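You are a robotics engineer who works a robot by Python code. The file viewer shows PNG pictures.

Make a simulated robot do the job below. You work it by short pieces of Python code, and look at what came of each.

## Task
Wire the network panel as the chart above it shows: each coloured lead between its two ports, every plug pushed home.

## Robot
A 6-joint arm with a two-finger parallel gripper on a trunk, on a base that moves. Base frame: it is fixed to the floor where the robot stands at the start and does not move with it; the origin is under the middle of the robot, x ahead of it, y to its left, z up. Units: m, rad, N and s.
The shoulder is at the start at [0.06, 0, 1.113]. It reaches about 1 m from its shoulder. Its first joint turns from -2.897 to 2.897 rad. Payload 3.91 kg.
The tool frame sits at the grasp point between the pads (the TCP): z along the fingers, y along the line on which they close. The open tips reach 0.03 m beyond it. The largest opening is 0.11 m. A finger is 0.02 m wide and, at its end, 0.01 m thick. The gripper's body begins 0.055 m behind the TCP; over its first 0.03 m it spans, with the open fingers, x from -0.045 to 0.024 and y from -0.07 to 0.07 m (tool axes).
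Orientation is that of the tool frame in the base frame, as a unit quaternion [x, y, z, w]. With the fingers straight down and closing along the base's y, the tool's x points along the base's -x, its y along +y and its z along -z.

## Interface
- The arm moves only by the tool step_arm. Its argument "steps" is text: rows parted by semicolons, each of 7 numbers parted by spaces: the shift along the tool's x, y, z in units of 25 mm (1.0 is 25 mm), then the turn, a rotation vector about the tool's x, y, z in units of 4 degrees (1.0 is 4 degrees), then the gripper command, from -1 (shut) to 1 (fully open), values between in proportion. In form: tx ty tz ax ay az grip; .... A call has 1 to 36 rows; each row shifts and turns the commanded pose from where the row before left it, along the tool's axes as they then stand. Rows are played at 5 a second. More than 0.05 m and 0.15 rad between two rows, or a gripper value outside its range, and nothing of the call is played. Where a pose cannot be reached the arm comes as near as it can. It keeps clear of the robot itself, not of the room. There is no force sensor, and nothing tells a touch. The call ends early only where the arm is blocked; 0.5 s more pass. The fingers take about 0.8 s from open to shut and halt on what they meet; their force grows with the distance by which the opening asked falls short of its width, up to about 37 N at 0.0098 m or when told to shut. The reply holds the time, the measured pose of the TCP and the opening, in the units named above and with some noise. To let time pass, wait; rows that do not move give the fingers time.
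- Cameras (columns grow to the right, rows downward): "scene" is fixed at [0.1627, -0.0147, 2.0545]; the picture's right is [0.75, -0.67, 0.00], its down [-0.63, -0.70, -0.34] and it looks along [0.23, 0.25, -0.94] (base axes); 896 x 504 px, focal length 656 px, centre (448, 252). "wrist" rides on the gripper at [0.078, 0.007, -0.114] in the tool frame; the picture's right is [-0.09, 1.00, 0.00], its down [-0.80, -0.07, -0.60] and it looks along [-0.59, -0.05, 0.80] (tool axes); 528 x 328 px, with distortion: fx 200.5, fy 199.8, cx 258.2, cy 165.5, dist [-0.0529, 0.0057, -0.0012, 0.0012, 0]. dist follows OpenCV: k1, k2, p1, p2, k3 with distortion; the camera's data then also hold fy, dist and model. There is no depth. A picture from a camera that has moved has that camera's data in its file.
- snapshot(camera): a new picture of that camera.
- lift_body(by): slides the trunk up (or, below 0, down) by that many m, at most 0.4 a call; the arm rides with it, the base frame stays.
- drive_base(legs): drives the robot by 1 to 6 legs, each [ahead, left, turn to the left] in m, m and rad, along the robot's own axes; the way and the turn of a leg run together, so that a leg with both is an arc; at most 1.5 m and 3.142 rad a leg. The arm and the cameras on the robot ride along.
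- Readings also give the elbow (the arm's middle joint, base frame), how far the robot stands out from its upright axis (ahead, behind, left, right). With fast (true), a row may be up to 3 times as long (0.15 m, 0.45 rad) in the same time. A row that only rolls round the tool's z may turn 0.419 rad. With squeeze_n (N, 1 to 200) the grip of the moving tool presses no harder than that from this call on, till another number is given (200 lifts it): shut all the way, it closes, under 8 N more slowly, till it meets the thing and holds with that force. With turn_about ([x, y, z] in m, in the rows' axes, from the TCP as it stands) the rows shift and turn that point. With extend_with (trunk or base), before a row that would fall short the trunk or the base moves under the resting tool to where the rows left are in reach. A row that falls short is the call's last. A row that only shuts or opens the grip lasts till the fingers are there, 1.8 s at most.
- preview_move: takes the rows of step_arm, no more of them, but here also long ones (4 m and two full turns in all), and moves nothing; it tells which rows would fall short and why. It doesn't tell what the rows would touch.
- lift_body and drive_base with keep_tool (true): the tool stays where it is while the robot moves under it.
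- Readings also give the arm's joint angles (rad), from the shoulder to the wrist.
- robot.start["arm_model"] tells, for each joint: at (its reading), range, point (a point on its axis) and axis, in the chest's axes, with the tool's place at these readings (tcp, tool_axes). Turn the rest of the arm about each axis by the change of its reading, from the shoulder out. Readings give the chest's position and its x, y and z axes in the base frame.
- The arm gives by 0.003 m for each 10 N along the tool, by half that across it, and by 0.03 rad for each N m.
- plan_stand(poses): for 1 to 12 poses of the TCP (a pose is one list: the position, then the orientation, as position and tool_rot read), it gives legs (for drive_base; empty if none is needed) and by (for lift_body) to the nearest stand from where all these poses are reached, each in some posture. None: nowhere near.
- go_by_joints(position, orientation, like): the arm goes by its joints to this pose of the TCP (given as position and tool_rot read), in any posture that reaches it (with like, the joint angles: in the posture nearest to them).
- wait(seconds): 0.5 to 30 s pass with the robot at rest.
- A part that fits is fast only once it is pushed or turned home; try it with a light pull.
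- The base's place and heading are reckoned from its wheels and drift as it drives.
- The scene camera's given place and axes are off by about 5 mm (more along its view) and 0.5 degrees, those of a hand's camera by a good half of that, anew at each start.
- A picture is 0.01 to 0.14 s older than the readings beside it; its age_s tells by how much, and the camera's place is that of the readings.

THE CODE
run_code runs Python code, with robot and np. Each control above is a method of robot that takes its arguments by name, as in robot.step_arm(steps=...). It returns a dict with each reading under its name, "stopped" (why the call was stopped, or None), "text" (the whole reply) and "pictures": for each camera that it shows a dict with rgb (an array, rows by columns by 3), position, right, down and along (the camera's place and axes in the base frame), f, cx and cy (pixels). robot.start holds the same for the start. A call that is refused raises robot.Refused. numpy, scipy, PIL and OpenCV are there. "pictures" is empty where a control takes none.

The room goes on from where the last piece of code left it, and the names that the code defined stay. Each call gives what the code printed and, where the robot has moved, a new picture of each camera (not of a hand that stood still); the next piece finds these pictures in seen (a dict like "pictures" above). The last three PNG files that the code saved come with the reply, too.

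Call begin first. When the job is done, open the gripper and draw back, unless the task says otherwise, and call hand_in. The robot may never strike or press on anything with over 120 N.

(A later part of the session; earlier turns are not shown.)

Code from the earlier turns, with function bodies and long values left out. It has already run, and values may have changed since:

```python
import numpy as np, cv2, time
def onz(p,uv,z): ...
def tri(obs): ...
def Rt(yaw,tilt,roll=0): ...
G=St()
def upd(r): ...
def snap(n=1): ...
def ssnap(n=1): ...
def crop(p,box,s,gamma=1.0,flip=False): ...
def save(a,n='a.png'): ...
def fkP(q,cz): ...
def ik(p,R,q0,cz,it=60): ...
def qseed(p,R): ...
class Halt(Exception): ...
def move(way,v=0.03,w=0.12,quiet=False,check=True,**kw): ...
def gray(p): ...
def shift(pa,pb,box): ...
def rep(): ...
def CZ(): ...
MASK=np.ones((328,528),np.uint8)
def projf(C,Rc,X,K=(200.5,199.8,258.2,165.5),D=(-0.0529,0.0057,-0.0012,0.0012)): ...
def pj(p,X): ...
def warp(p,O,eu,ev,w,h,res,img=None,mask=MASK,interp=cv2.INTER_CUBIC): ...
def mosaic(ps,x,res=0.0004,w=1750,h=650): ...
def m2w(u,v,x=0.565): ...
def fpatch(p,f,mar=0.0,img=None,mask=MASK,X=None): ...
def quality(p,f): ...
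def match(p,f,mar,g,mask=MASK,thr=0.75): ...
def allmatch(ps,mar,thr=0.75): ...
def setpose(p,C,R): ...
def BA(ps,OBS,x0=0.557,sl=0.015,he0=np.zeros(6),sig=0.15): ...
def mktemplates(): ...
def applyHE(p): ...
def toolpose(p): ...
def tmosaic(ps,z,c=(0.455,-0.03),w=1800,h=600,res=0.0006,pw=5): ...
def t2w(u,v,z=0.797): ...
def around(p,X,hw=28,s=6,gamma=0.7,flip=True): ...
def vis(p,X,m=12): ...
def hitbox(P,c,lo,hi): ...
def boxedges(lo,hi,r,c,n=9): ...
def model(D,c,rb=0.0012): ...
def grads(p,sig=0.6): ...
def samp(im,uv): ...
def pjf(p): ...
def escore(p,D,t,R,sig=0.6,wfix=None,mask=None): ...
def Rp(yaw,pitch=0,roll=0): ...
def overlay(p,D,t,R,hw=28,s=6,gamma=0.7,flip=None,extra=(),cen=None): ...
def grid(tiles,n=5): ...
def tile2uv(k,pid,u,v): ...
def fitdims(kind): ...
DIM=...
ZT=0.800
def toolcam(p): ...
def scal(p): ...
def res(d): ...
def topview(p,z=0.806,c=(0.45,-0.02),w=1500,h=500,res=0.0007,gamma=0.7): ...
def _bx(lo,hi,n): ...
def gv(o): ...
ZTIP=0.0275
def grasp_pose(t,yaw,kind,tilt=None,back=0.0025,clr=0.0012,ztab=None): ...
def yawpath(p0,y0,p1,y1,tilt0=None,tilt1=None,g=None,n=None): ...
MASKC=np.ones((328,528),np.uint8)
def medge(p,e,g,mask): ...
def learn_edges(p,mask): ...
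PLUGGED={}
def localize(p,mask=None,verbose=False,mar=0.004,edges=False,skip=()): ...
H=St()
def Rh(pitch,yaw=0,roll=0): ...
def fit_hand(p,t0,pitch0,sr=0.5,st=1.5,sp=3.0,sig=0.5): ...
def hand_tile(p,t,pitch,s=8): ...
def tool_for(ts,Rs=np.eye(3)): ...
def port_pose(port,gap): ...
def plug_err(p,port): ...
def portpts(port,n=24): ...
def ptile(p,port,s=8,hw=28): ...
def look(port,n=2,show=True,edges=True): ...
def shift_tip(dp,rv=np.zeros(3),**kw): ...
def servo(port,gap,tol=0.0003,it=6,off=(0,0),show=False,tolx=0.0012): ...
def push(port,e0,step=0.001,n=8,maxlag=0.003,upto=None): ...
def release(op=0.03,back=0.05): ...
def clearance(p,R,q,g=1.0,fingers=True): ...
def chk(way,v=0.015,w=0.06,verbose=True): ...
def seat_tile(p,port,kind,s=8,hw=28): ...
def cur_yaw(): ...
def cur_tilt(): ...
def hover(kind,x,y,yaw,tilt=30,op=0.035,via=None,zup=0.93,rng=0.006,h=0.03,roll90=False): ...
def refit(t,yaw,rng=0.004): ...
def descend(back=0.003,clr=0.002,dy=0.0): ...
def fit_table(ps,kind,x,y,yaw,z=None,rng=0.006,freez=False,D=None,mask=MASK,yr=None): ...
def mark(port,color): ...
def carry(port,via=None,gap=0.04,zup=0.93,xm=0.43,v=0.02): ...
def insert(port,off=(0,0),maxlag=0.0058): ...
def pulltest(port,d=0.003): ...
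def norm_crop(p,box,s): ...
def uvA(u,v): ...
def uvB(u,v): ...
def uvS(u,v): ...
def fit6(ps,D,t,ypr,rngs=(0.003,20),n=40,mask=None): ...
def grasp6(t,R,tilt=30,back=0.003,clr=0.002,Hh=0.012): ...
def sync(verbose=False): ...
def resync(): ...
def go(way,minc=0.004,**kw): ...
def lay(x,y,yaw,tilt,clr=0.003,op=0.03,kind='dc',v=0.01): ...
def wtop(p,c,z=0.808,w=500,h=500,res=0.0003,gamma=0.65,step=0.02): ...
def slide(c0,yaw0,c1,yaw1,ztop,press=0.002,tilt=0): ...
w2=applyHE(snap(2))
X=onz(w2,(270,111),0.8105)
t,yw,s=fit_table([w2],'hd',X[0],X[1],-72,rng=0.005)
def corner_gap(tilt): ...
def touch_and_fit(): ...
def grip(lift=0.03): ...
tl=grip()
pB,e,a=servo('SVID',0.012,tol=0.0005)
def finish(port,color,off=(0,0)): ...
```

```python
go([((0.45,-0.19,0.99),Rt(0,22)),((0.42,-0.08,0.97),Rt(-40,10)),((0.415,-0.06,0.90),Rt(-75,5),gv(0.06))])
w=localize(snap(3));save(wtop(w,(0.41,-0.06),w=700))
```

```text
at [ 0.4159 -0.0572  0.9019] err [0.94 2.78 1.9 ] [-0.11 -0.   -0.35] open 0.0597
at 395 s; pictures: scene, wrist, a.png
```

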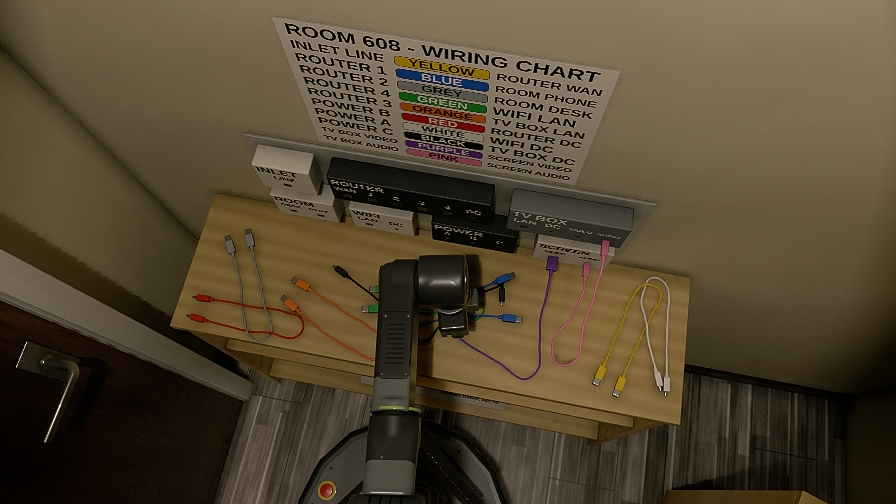

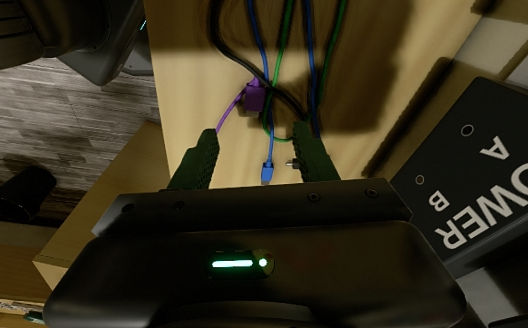

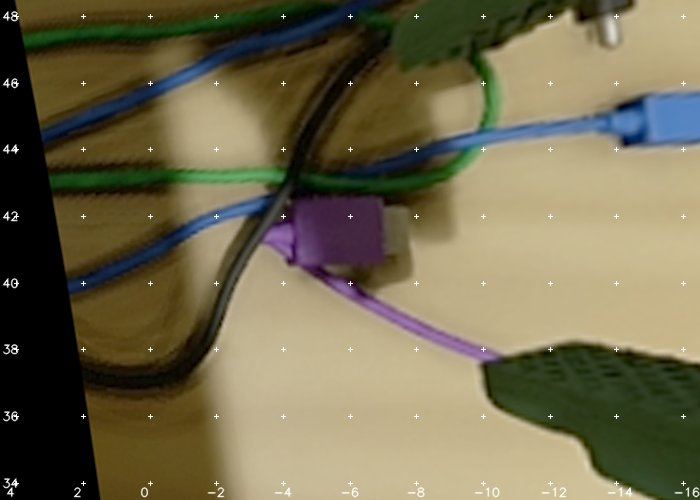

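```python
def vpose(x,y,yaw,ztip,tilt=0): R=Rt(yaw,tilt);return (np.array([x,y,ztip])-R[:,2]*0.0303,R)
def pinch(x,y,yaw,op=0.018,ztip=None):
    z=ZT if ztip is None else ztip
    go([vpose(x,y,yaw,z+0.03)+(gv(op),)],quiet=True);go([vpose(x,y,yaw,z+0.008)],v=0.008,quiet=True)
    move([vpose(x,y,yaw,z-0.0003)],v=0.003);w0=applyHE(snap(1))
    move([(G.cp,G.cR,-1.0)]+[(G.cp,G.cR)]*3,check=False);w1=applyHE(snap(1))
    move([(G.cp+[0,0,0.006],G.cR)],v=0.003,check=False);return [crop(q,(205,80,305,175),4,0.6,True) for q in(w0,w1)]
def unpinch(op=0.016,up=0.04):
    move([(G.cp,G.cR,gv(op))]+[(G.cp,G.cR)]*3,check=False,quiet=True);go([(G.cp+[0,0,up],G.cR)],v=0.01,quiet=True,minc=0.001)
tl=pinch(0.383,-0.092,-113)
if G.open>0.002:
    go([vpose(0.355,-0.175,-110,ZT+0.005)],v=0.006);unpinch()
go([((0.385,-0.12,0.91),Rt(-80,5),gv(0.06))]);w=localize(snap(2));save(np.hstack([np.pad(np.hstack(tl),((0,120),(0,0),(0,0))),wtop(w,(0.40,-0.09),w=600)]))
```

```text
at [ 0.3822 -0.0901  0.8312] err [-0.76  1.9   1.2 ] [-0.09  0.33 -0.02] open 0.0179
at [ 0.3825 -0.0896  0.8301] err [-0.48  2.45  0.1 ] [-0.09  0.33 -0.02] open 0.0026
at [ 0.3824 -0.0882  0.836 ] err [-0.61  3.79 -0.  ] [-0.17  0.19 -0.02] open 0.0026
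at [ 0.3552 -0.1721  0.8365] err [0.23 2.91 1.2 ] [-0.18  0.19  0.16] open 0.0026
at [ 0.385  -0.1189  0.9118] err [-0.04  1.07  1.8 ] [ 0.03  0.28 -0.05] open 0.0605
at 410 s; pictures: scene, wrist, a.png
```

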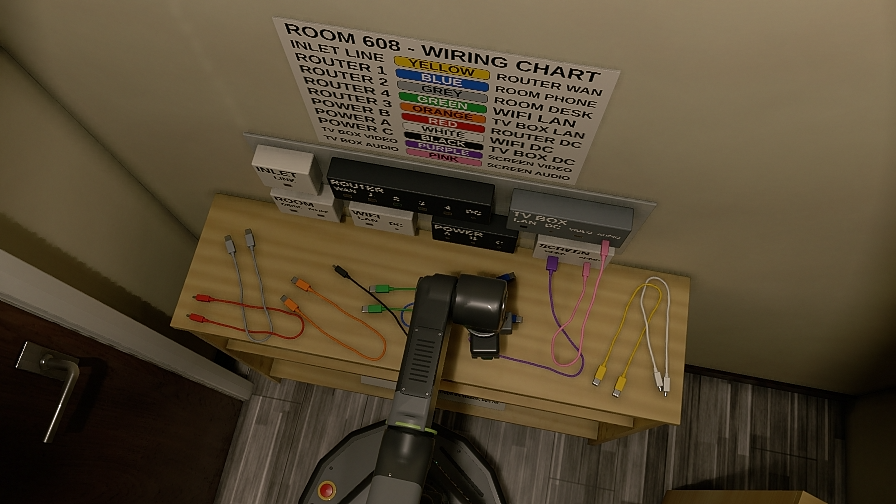

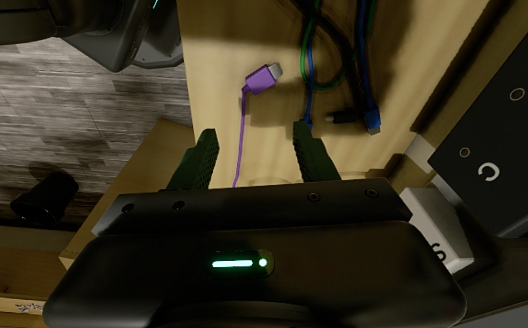

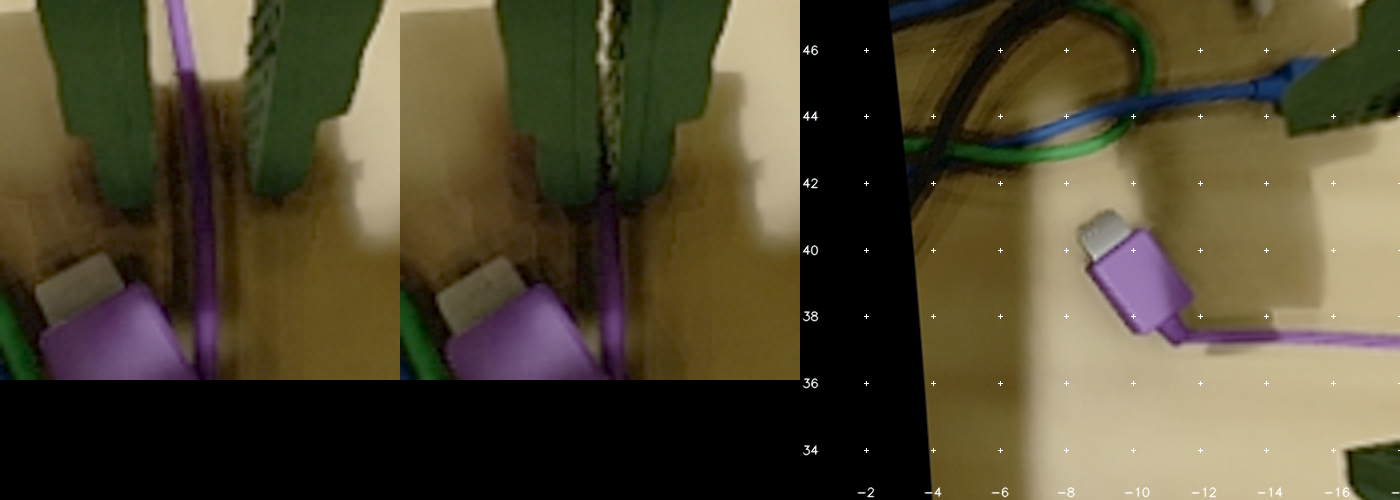

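```python
def set_trunk(cz):
    r=robot.lift_body(by=float(cz-CZ()),keep_tool=True);upd(r)
    if r['stopped']: print(r['text'])
    resync();go([(G.cp+[0,0,0.003],G.cR)],quiet=True,minc=0);print('trunk',CZ(),G.q)
t,yw,s=fit_table([w],'hd',0.400,-0.095,35,rng=0.006);print(t,yw,s)
gp,gR=grasp_pose(t,yw,'hd')
for cz in(0.725,0.78,0.82,0.86): print(cz,[np.round(x,2) for x in ik(gp,gR,qseed(gp,gR),cz)])
go([((0.40,-0.11,0.95),Rt(-60,5))],quiet=True)
set_trunk(0.80)
tl=[hover('hd',t[0],t[1],yw,op=0.036,zup=0.93,rng=0.003)]
tl.append(descend(back=0.004,clr=0.003));save(grid(tl))
```

```text
[ 0.4012 -0.0944  0.806 ] 36.288916704116765 0.3161151093685757
0.725 [array([-0.36, -0.03,  0.  ,  1.79,  0.46,  1.09, -1.07]), np.float64(0.0), np.float64(0.11)]
0.78 [array([-0.35,  0.05,  0.  ,  1.89,  0.52,  0.94, -1.17]), np.float64(0.0), np.float64(0.1)]
0.82 [array([-0.34,  0.12,  0.  ,  1.94,  0.57,  0.83, -1.27]), np.float64(0.0), np.float64(0.1)]
0.86 [array([-0.33,  0.21,  0.  ,  1.99,  0.65,  0.73, -1.39]), np.float64(0.0), np.float64(0.09)]
trunk 0.7971 [-0.661  0.082  0.     1.557 -0.077  1.463  1.077]
fit [ 0.3984 -0.0958  0.806 ] yaw 36.3 score 0.284 moved [-2.8 -1.4] 0.0
fit [ 0.3993 -0.0943  0.806 ] yaw 35.9 score 0.327 moved [1.  1.6] -0.4
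left to go [2.3 2.4 0.7]
fit [ 0.3986 -0.0951  0.806 ] yaw 35.1 score 0.307 moved [-0.7 -0.9] -0.8
corner z 0.8012 plug in tool [-0.0106 -0.0005  0.0337]
at 422 s; pictures: scene, wrist, a.png
```

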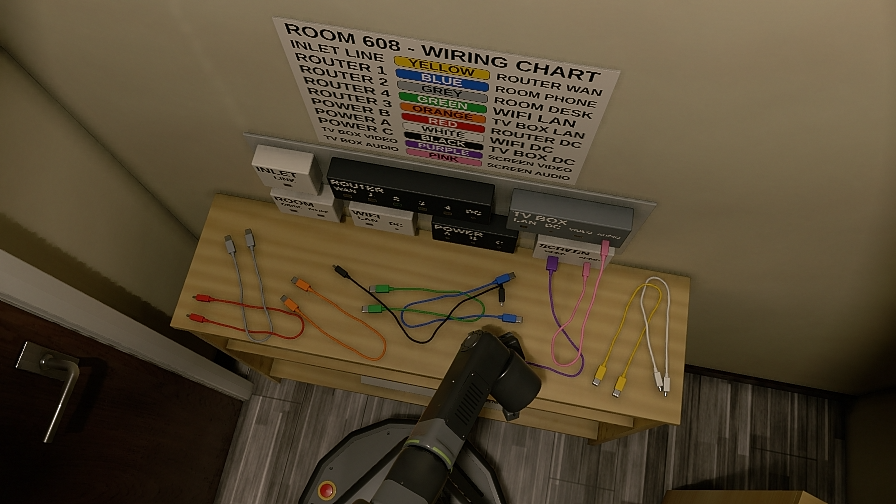

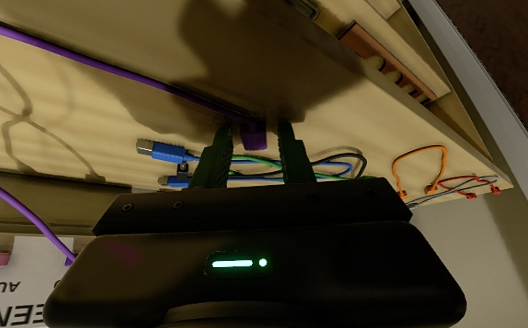

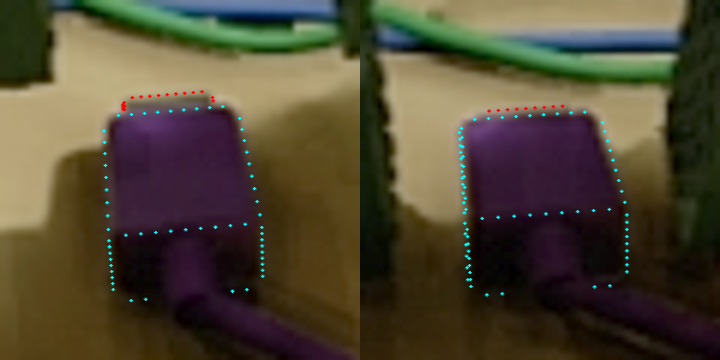

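```python
tl=grip()
tl.append(carry('TVID',via=[((0.41,-0.09,0.92),Rt(25,22)),((0.43,-0.12,1.03),Rt(10,22)),((0.45,-0.22,1.07),Rt(0,26))]))
pB,e,a=servo('TVID',0.012,tol=0.0005);tl.append(ptile(pB,'TVID',6));save(grid(tl))
```

```text
resting: corner z 0.8026 plug in tool [-0.011  -0.0007  0.0352] yaw off -0.8 score 0.322
shut 0.0189 [-0.011   0.0004  0.0355] pitch -2.3 score 0.265
lifted 0.0189 [-0.0109  0.0002  0.0354] pitch -1.9 score 0.294
loc 15 0 rms 0.81 [-0.15  0.02  0.8 ] [ 0.04 -0.05 -0.06]
['R3', 'R4', 'lR4', 'RDC', 'lRDC', 'TLAN', 'WDC', 'lWDC', 'lPA', 'lPB', 'lPC', 'lSVID', 't11', 't12', 't13'] 15
in hand 0.0189 [-0.0109 -0.0001  0.0357] pitch -1.8 score 0.284 change [ 0.13  0.04 -0.16 -0.9 ]
servo 2 tip err [-12.46   0.14   0.06] ang [-0.1 -0.   0.1] sd [0.11 0.06 0.09] n 15 9 rms 0.9
at 435 s; pictures: scene, wrist, a.png
```

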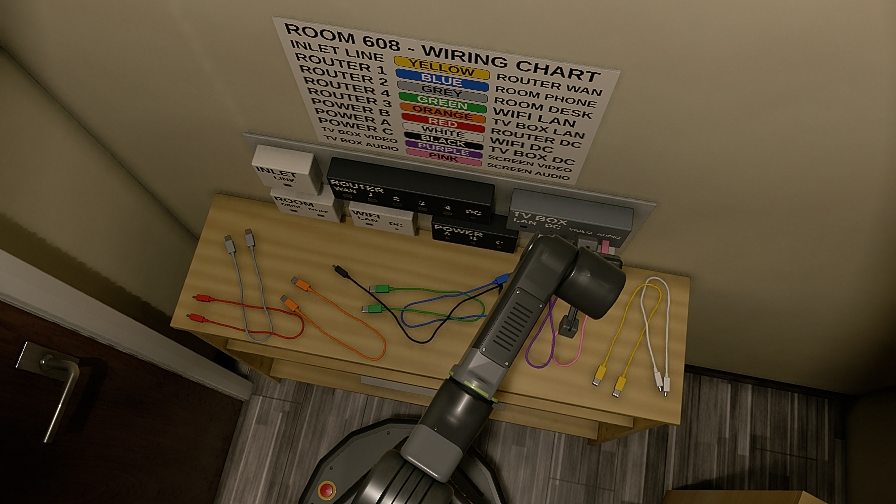

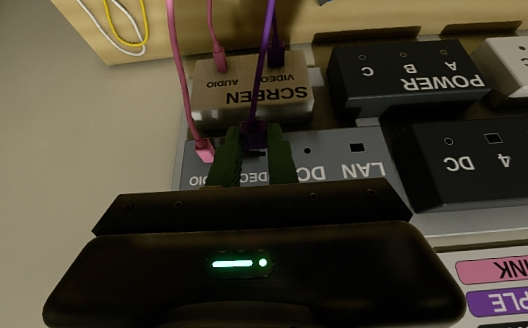

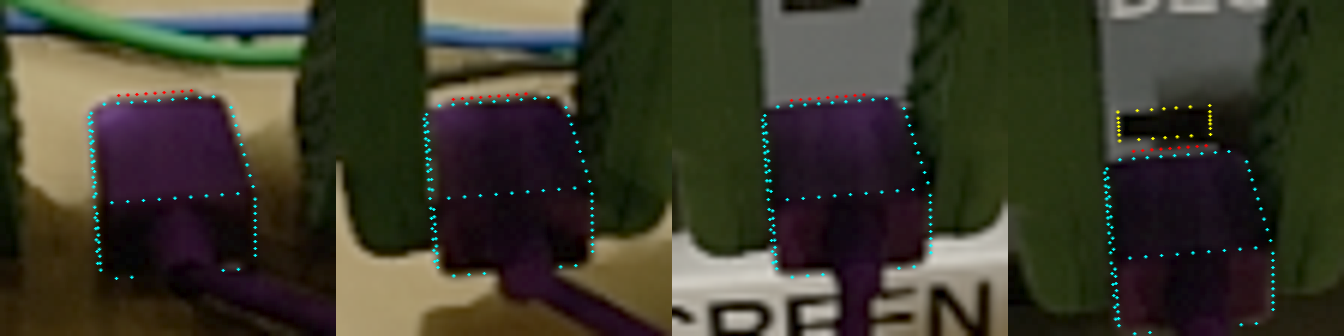

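```python
tl=finish('TVID','purple');save(grid(tl))
if 'TVID' in PLUGGED:
    go([((0.44,-0.2,1.10),Rt(0,22)),((0.42,0.1,1.05),Rt(10,15)),((0.42,0.36,1.03),Rt(20,15))],quiet=True)
    s2=scal(ssnap(2));save(topview(s2),'b.png')
```

```text
servo 1 tip err [-1.65 -0.27  0.05] ang [-0.2  0.   0. ] sd [0.09 0.07 0.1 ] n 14 8 rms 0.8
depth/lag -0.8/0.3(-0.5,0.8) 0.7/0.1(-0.5,1.1) 1.1/0.8(-0.6,-0.1) 1.2/2.0(-0.7,-0.1) 2.0/2.4(-0.5,-0.1) 2.4/3.1(-0.3,-0.1) 3.5/3.3(-0.2,-0.1) 4.4/4.0(-0.2,-0.1) 4.7/5.2(-0.2,-0.1) 7.1/4.5(0.1,-0.2) 8.5/4.6(0.0,-0.2) 8.8/5.9(-0.0,-0.2)
in hand [-0.0105  0.      0.0359] pitch -0.7 change [ 0.16  0.14  0.42 -0.37] ang [-0.1  0.9  0. ] n 15 7
home
pull test: 8.8 -> 8.8 -> 8.8
released; plugged: 4
at 462 s; pictures: scene, wrist, a.png, b.png
```

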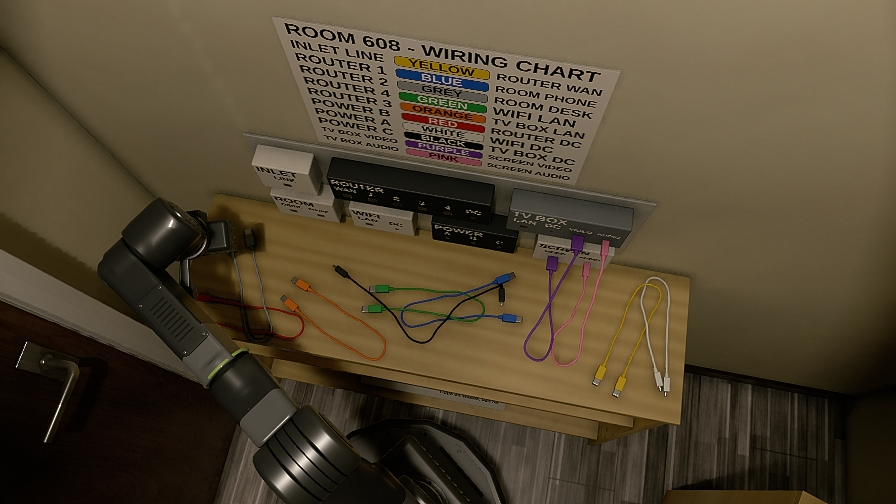

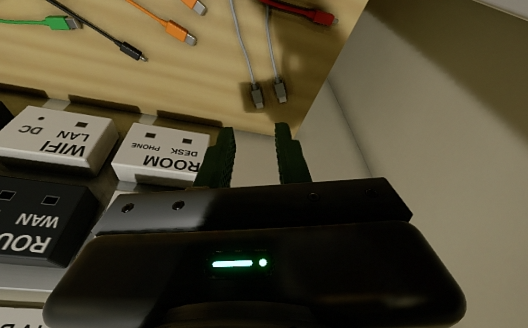

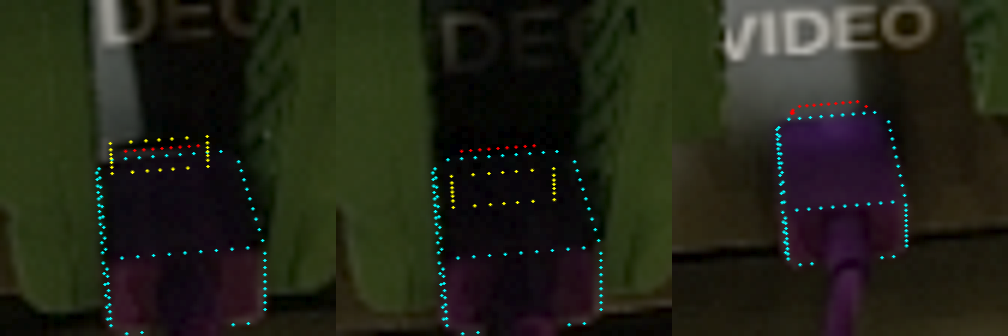

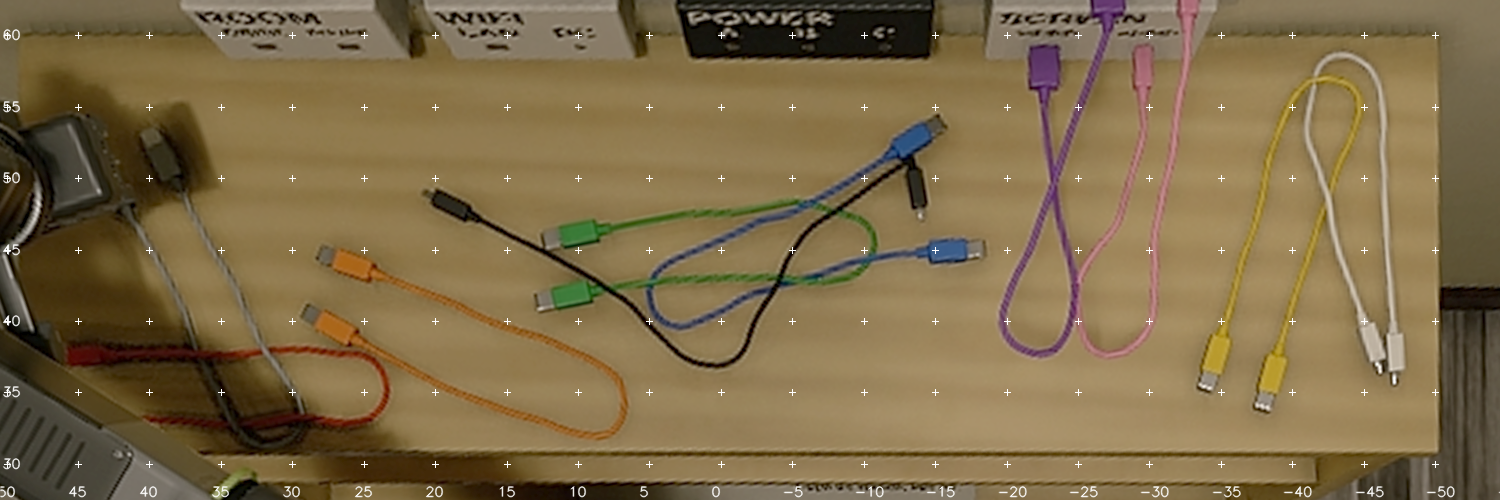

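```python
def insert(port,off=(0,0)):
    pA,e,a=servo(port,0.002,tol=0.00035,it=8,tolx=0.0008,off=off);l=H.D[3];c0=G.cp[0]-e[0];log=[];ok=False
    if pA['nloc']*2+pA['nedge']<5 or np.abs(e[1:]-off).max()>0.0009: raise Halt('not aligned')
    for i in range(26):
        shift_tip(np.array([0.0012 if e[0]<0.003 else 0.0016,0,0]));p,e,a=look(port,show=False);lag=G.cp[0]-c0-e[0]
        log.append('%.1f/%.1f(%.1f,%.1f)'%(e[0]*1e3,lag*1e3,e[1]*1e3,e[2]*1e3))
        if e[0]<0.002 and lag>0.0036: print('BLOCKED at the face');break
        if e[0]>l-0.0015 and lag>0.0060: ok=True;break
        if lag>0.0085: print('STUCK');break
        if e[0]>l+0.002: print('SLIP?');break
    print('depth/lag',' '.join(log));H.c0=c0;H.e=e
    r=fit_hand(p,H.t,H.pitch,sr=1.5);print('in hand',r[0],'pitch %.1f'%r[1],'change',np.round(r[3],2),'ang',np.round(np.degrees(a),1),'n',p['nloc'],p['nedge'])
    tl=[ptile(pA,port,6),ptile(p,port,6)]
    shift_tip(np.array([-(lag-0.0005),0,0]),v=0.003)
    return ok,tl
tl=[hover('dc',0.4859,0.2028,63,op=0.03,zup=0.95,rng=0.0045)]
tl.append(descend(back=0.004,clr=0.003));tl+=grip();save(grid(tl))
```

```text
fit [0.4868 0.2018 0.806 ] yaw 62.4 score 0.246 moved [ 0.9 -1. ] -0.6
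fit [0.4851 0.2017 0.806 ] yaw 63.4 score 0.280 moved [-1.6 -0.1] 1.0
left to go [-0.2 -0.8 -0.4]
fit [0.4865 0.2018 0.806 ] yaw 63.4 score 0.296 moved [1.4 0. ] -0.1
corner z 0.8025 plug in tool [-0.0103  0.      0.0352]
resting: corner z 0.8023 plug in tool [-0.011   0.0001  0.0353] yaw off -0.2 score 0.307
shut 0.0109 [-0.0113 -0.0005  0.0352] pitch -0.3 score 0.199
lifted 0.0109 [-0.0113 -0.0004  0.0352] pitch -0.3 score 0.245
at 472 s; pictures: scene, wrist, a.png
```

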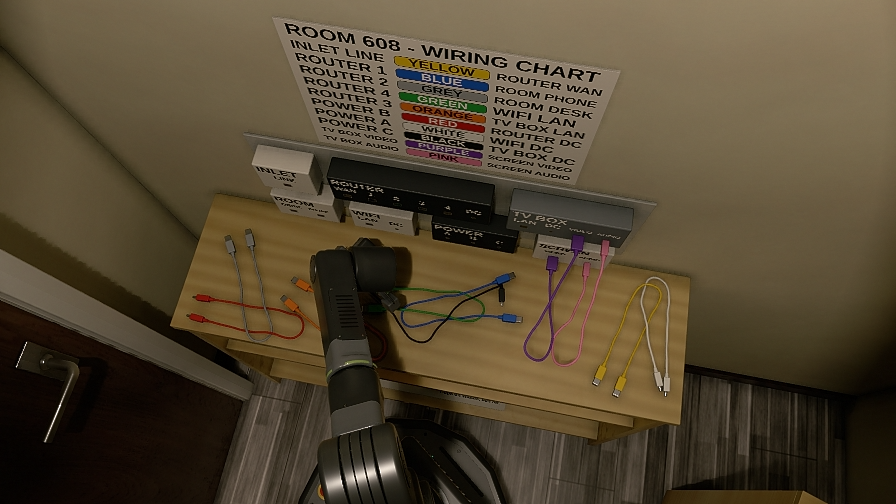

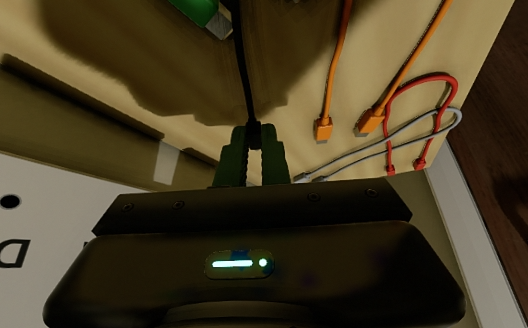

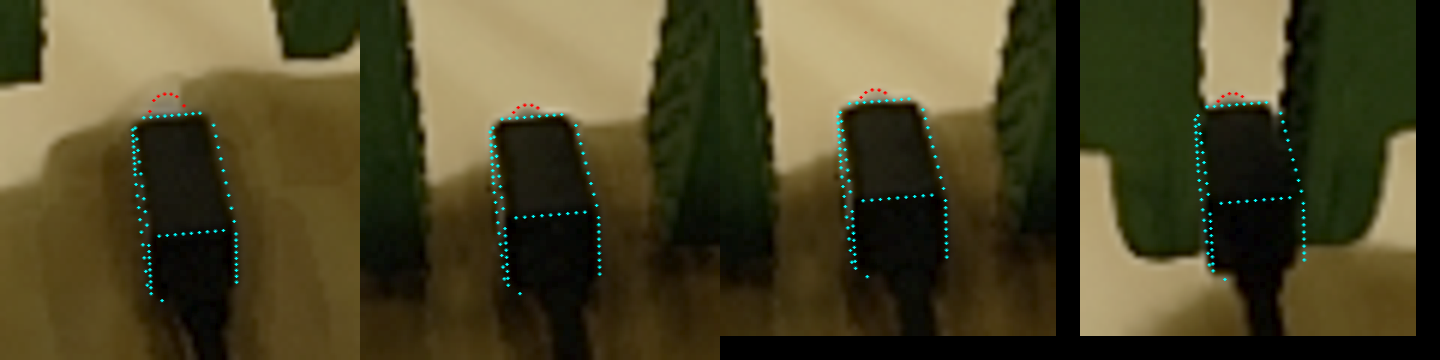

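```python
def ride(by):
    r=robot.lift_body(by=float(by));upd(r)
    if r['stopped']: print(r['text'])
    resync()
go([((0.46,0.16,0.95),Rt(63,20)),((0.44,0.0,1.05),Rt(70,10)),((0.44,-0.08,1.07),Rt(80,8))],v=0.012)
ride(0.27);print(G.p,CZ())
go([((0.39,-0.02,1.34),Rt(90,5))],v=0.01);upd(robot.wait(seconds=3))
w=applyHE(snap(2));s2=scal(ssnap(2));save(np.hstack([crop(w,(160,0,360,150),4,0.6,True),crop(s2,(380,230,580,380),4,0.6)]))
```

```text
at [ 0.4389 -0.0801  1.0685] err [-1.06 -0.08 -1.5 ] [ 0.13 -0.11 -0.2 ] open 0.0109
[ 0.4386 -0.0795  1.3373] 1.0704
at [ 0.3896 -0.0201  1.3412] err [-0.43 -0.13  1.2 ] [-0.08 -0.1   0.2 ] open 0.0109
at 489 s; pictures: scene, wrist, a.png
```

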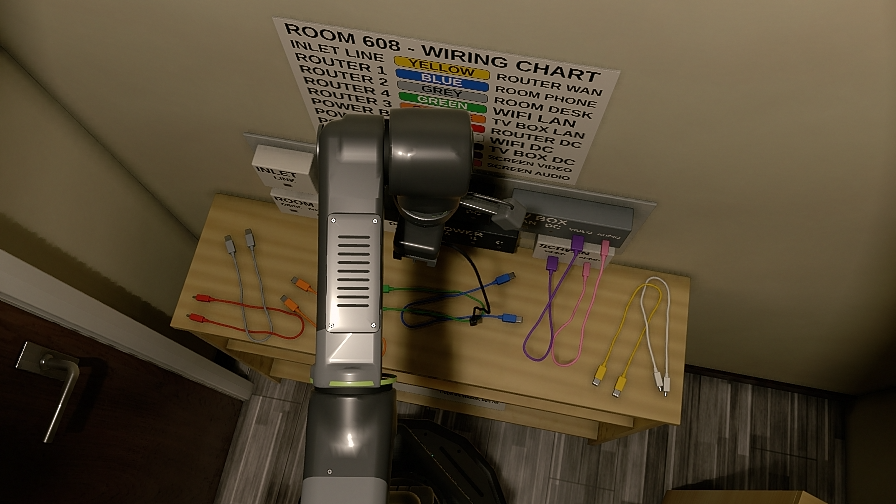

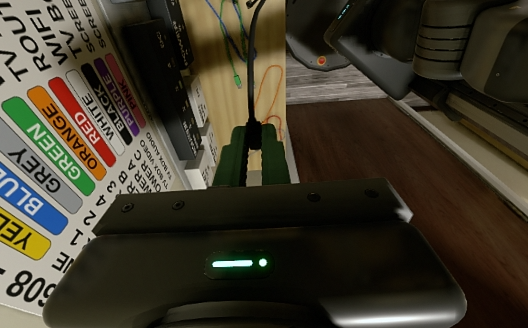

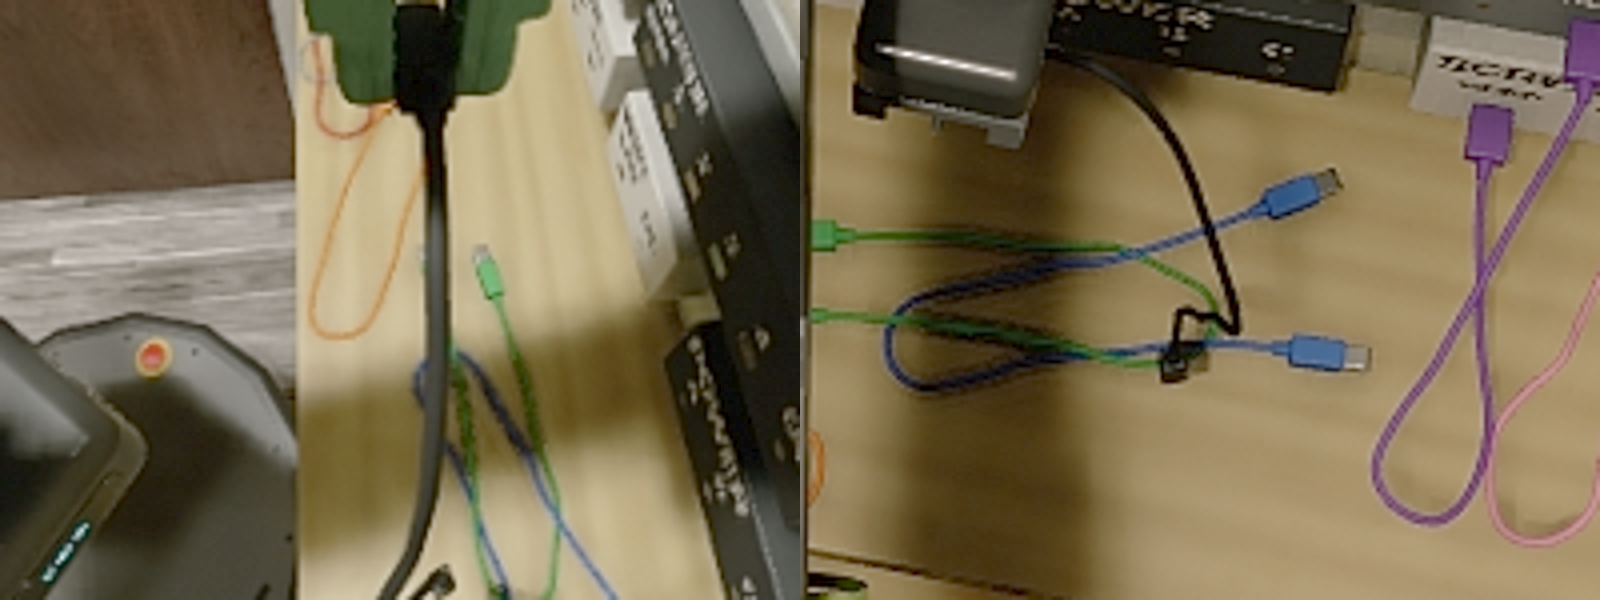

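```python
X,e=tri([(w,(249.5,5)),(s2,(473,321.5))]);print(X,e,X-G.p)
```

```text
[ 0.3983 -0.091   0.9306] [0.001455916591024153, 0.0014559165910241446] [ 0.0088 -0.0708 -0.4107]
at 489 s; pictures: none, as the robot has not moved
```

```python
go([((0.347,0.075,1.34),Rt(90,5))],v=0.01,quiet=True);upd(robot.wait(seconds=2))
ride(-0.10)
go([((0.347,0.03,1.21),Rt(90,5)),((0.35,-0.04,1.14),Rt(85,5))],v=0.008)
sA=scal(ssnap(1))
set_trunk(0.80)
go([((0.40,-0.10,1.06),Rt(50,12)),((0.45,-0.113,0.99),Rt(10,22))],v=0.01)
sB=scal(ssnap(1));save(np.hstack([crop(q,(360,270,560,410),4,0.6) for q in(sA,sB)]))
```

```text
at [ 0.3482 -0.0423  1.14  ] err [-1.77 -2.33 -0.  ] [-0.08 -0.13  0.02] open 0.0109
trunk 0.8209 [-0.777 -0.019  0.     1.168  0.093  1.97  -1.312]
at [ 0.4493 -0.1109  0.9876] err [-0.75  2.06 -2.4 ] [-0.03  0.16 -0.01] open 0.0109
at 510 s; pictures: scene, wrist, a.png
```

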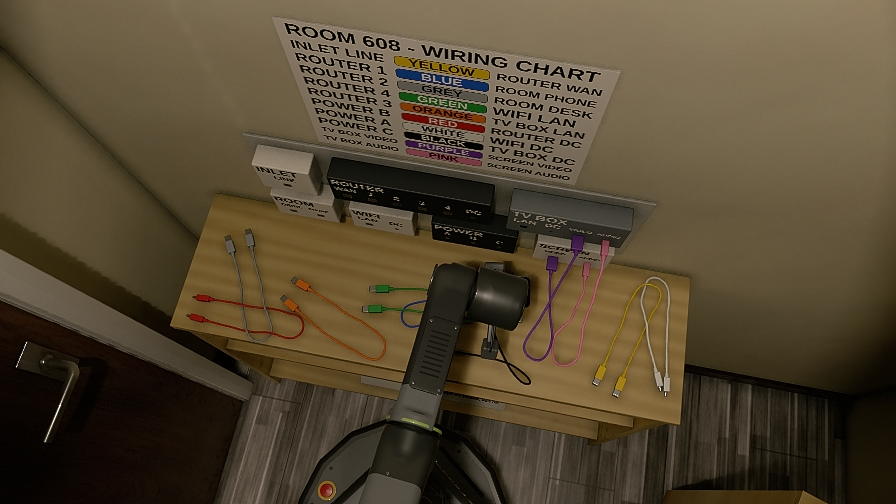

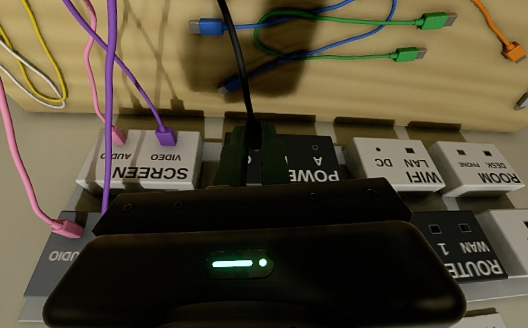

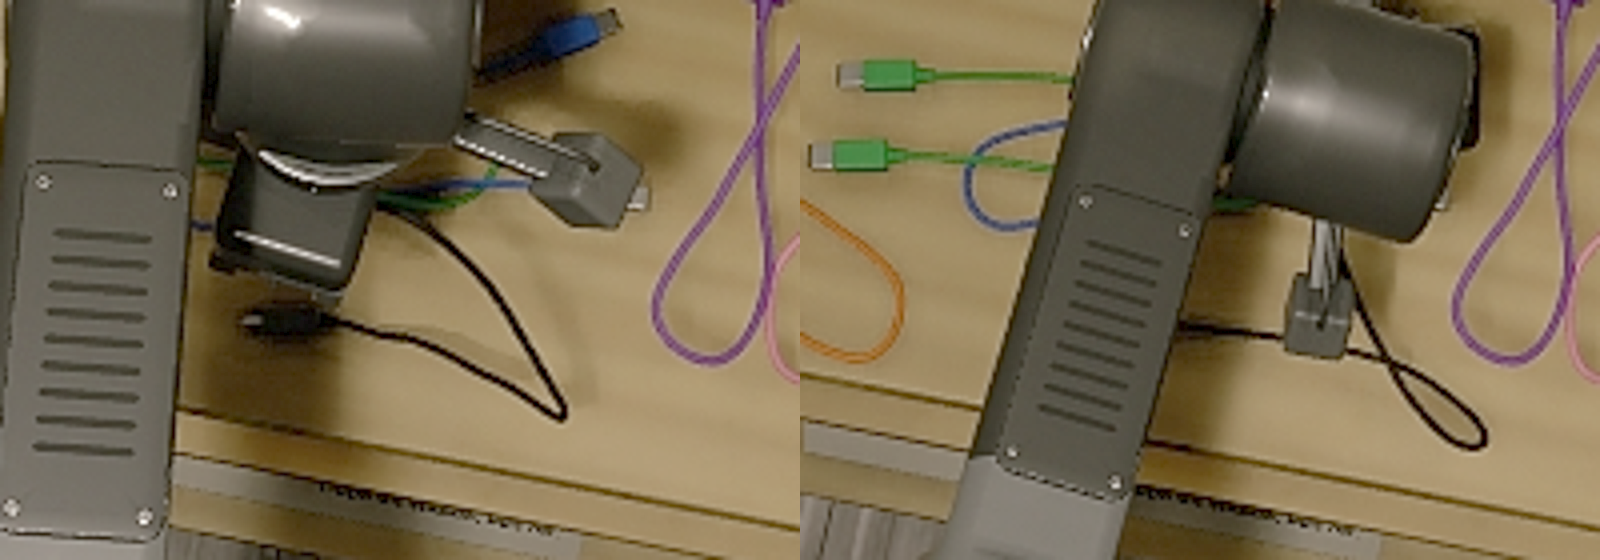

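```python
set_trunk(0.74)
tl=[carry('PC',via=[])]
pB,e,a=servo('PC',0.012,tol=0.0005);tl.append(ptile(pB,'PC',6));tl.append(norm_crop(pB,(230,112,286,168),6));save(grid(tl))
```

```text
trunk 0.7396 [-0.567  0.04   0.     1.346  0.093  1.384 -0.25 ]
loc 7 0 rms 1.00 [0.99 0.01 0.46] [0.13 0.06 0.05]
['R2', 'WLAN', 'lWLAN', 'WDC', 'lWDC', 'PA', 't10'] 16
in hand 0.0109 [-0.0113 -0.0004  0.035 ] pitch 1.0 score 0.211 change [-0.01 -0.33  0.05  0.5 ]
servo 3 tip err [-11.44   0.48  -0.01] ang [-0.  -0.1 -0.1] sd [0.19 0.07 0.13] n 4 13 rms 0.9
at 519 s; pictures: scene, wrist, a.png
```

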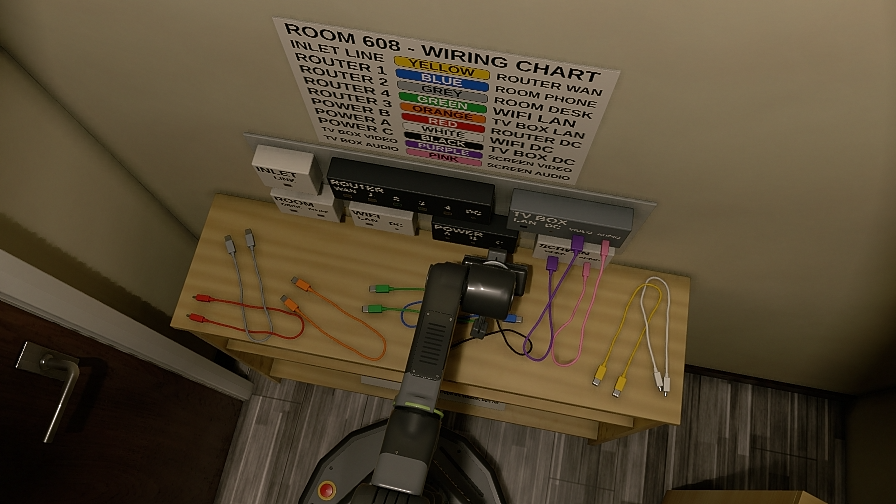

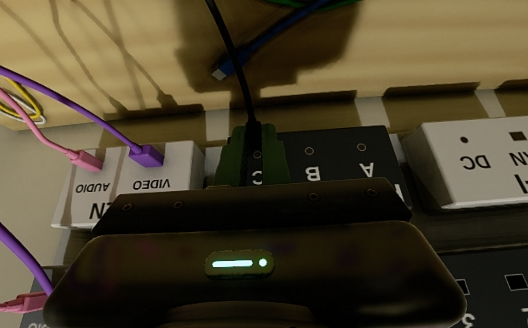

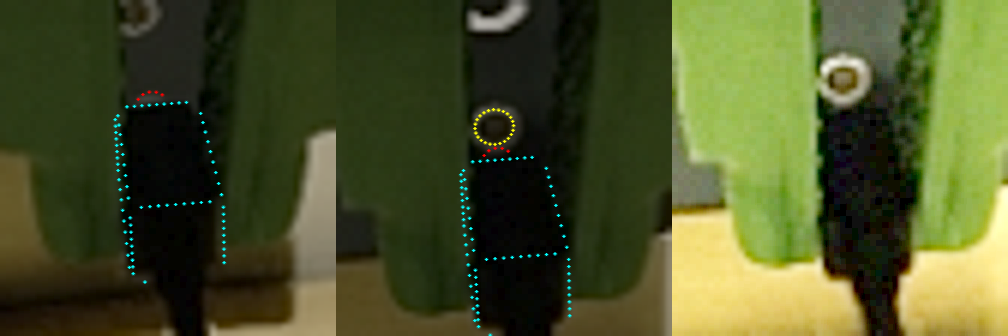

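```python
tl=finish('PC','black');save(grid(tl))
def overview(y=0.33,name='b.png',z=1.05):
    go([((0.44,G.cp[1],max(G.cp[2],z)),Rt(cur_yaw(),20)),((0.42,y,z),Rt(0,15))],quiet=True)
    H.s=scal(ssnap(2));save(topview(H.s),name)
if 'PC' in PLUGGED: overview()
```

```text
servo 7 tip err [-1.26  0.45 -0.09] ang [-0.  -0.2 -0.1] sd [0.06 0.07 0.05] n 5 14 rms 0.9
depth/lag -1.0/1.0(0.5,-0.2) 0.2/0.9(0.1,0.0) 0.7/1.6(0.1,-0.0) 1.2/2.3(0.1,0.0) 2.0/2.8(0.1,0.0) 2.8/3.1(0.1,0.1) 2.9/4.2(0.1,0.1) 3.6/4.8(0.1,0.1) 4.3/5.6(0.0,0.1) 6.9/4.6(0.1,0.1) 8.7/4.5(0.0,0.0) 8.7/6.0(0.0,0.0) 8.7/7.6(0.0,0.0)
in hand [-0.011  -0.0006  0.0356] pitch -1.1 change [ 0.12 -0.46  0.07 -0.57] ang [-0.1  0.7 -0.1] n 7 14
home
pull test: 8.7 -> 8.5 -> 8.5
released; plugged: 5
at 551 s; pictures: scene, wrist, a.png, b.png
```

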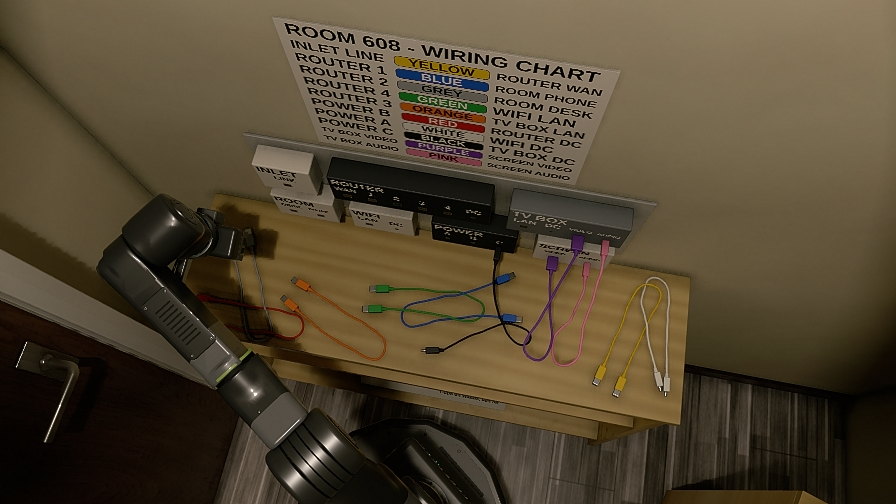

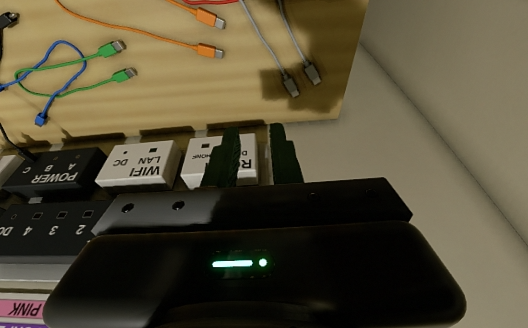

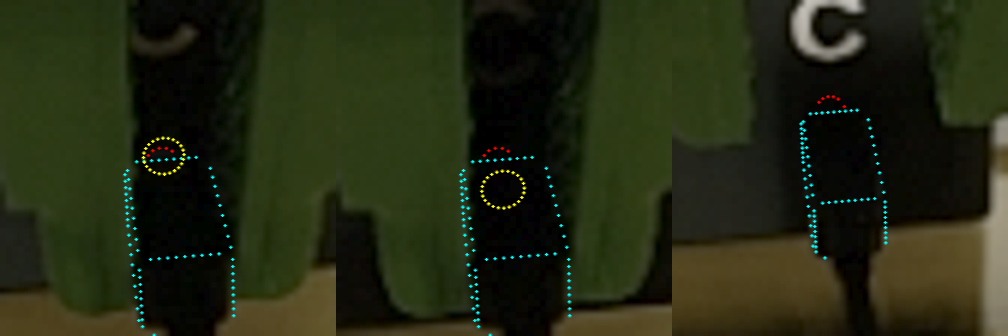

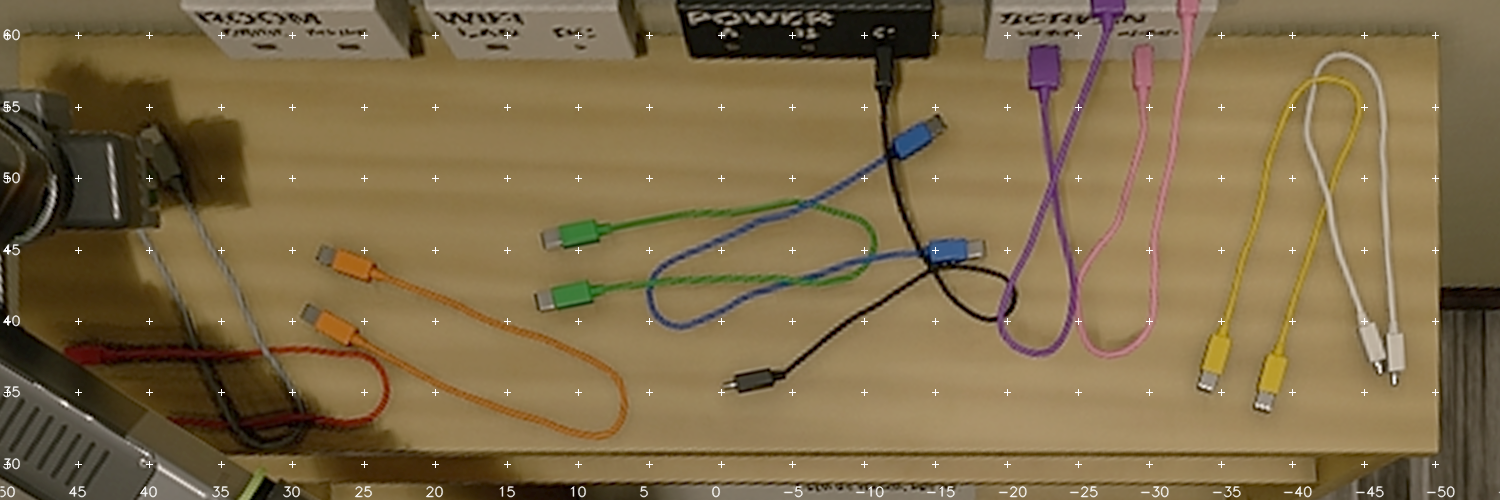

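```python
def sfit(kind,x,y,yaw,rng=0.006,s=None):
    t,yw,sc=fit_table([H.s if s is None else s],kind,x,y,yaw,rng=rng);print('scene fit',t,'%.1f %.3f'%(yw,sc));return t[0],t[1],yw
x,y,yw=sfit('dc',0.356,-0.011,97)
H.vy=40
tl=[hover('dc',x,y,yw,op=0.03,zup=0.96,rng=0.0045,via=[((0.42,0.1,1.03),Rt(40,12))])]
tl.append(descend(back=0.004,clr=0.003));tl+=grip();save(grid(tl))
```

```text
scene fit [ 0.3553 -0.0103  0.806 ] 104.3 0.370
fit [ 0.357  -0.0097  0.806 ] yaw 101.8 score 0.379 moved [1.7 0.6] -2.5
fit [ 0.3556 -0.0098  0.806 ] yaw 100.8 score 0.387 moved [-1.4 -0.1] -1.0
left to go [-3.  -1.8 -0.6]
fit [ 0.3543 -0.0104  0.806 ] yaw 100.9 score 0.397 moved [-1.3 -0.6] 0.1
corner z 0.8023 plug in tool [-0.0093 -0.0001  0.0345]
resting: corner z 0.8014 plug in tool [-0.0101 -0.      0.0348] yaw off 0.1 score 0.394
shut 0.0105 [-0.0102  0.0002  0.0348] pitch -0.6 score 0.231
lifted 0.0105 [-0.0101  0.0001  0.0349] pitch -0.6 score 0.266
at 565 s; pictures: scene, wrist, a.png
```

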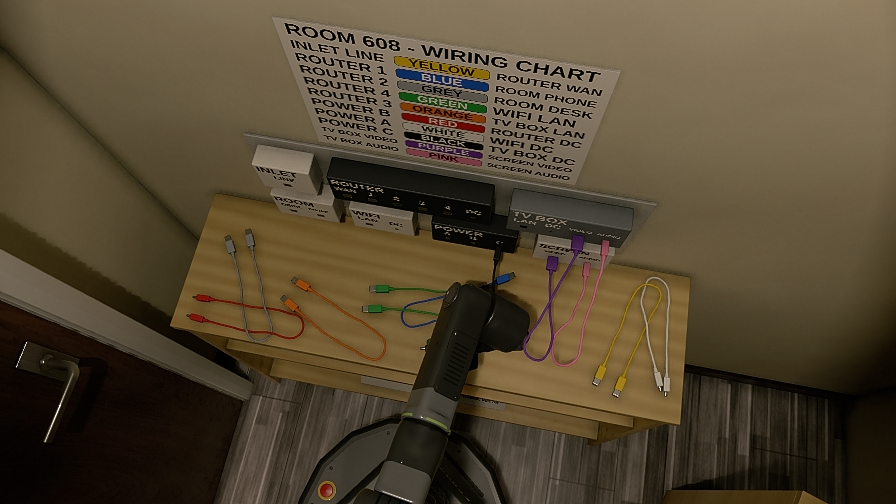

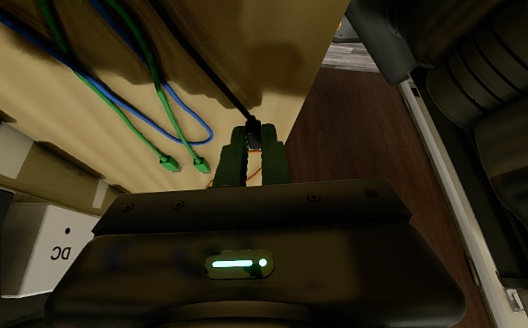

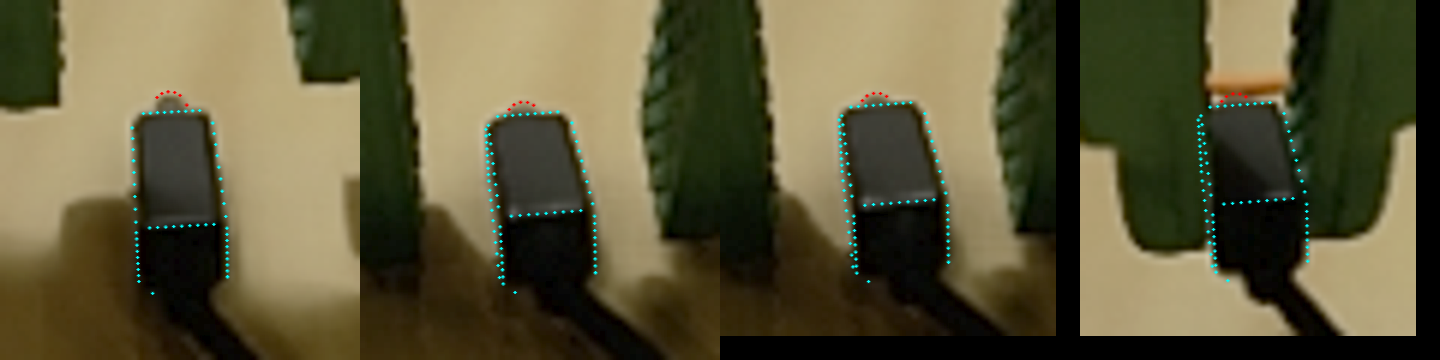

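```python
DIM['dc'][3]=0.009;H.D=DIM['dc']
def seat(port,color,via):
    tl=[carry(port,via=via)];r=H.chk
    pB,e,a=servo(port,0.012,tol=0.0005);tl.append(ptile(pB,port,6))
    if np.linalg.norm(r[0]-H.t)>0.0012 or abs(r[1]-H.pitch)>3: print('in-hand check is off; not pushing');return tl
    return tl+finish(port,color)
tl=seat('TDC','black',[((0.39,-0.04,0.95),Rt(90,15)),((0.42,-0.10,1.04),Rt(40,15)),((0.45,-0.18,1.07),Rt(5,25))]);save(grid(tl))
if 'TDC' in PLUGGED: overview(z=1.1)
```

```text
loc 16 0 rms 0.73 [ 0.21  0.94 -0.44] [-0.02  0.06 -0.03]
['R2', 'R3', 'lR3', 'R4', 'lR4', 'RDC', 'WLAN', 'WDC', 'lWDC', 'lPA', 'lPB', 'lPC', 'lSAUD', 't11', 't12', 't13'] 16
in hand 0.0105 [-0.0101 -0.0003  0.0351] pitch -0.3 score 0.262 change [ 0.16 -0.16  0.06 -0.15]
servo 1 tip err [-10.98  -0.25  -0.21] ang [-0.3 -0.   0.1] sd [0.08 0.06 0.08] n 16 9 rms 0.9
servo 7 tip err [-1.27  0.32 -0.12] ang [-0.3 -0.   0.1] sd [0.09 0.06 0.08] n 16 4 rms 1.0
depth/lag -0.9/0.8(0.2,-0.3) 0.2/1.0(0.2,-0.2) 1.0/1.4(0.1,-0.2) 1.5/2.1(0.1,-0.2) 2.3/2.4(0.3,-0.2) 2.6/3.4(0.2,-0.2) 3.2/4.0(0.2,-0.2) 4.1/4.7(0.2,-0.2) 4.3/6.0(0.2,-0.2) 8.1/3.8(0.2,-0.2) 8.2/5.4(0.1,-0.2) 8.2/6.9(0.1,-0.2)
in hand [-0.0107 -0.0004  0.0351] pitch -0.5 change [ 0.5  -0.26 -0.49 -0.24] ang [ 0.1  1.  -0.1] n 15 5
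home
pull test: 8.2 -> 8.1 -> 8.2
released; plugged: 6
at 604 s; pictures: scene, wrist, a.png, b.png
```

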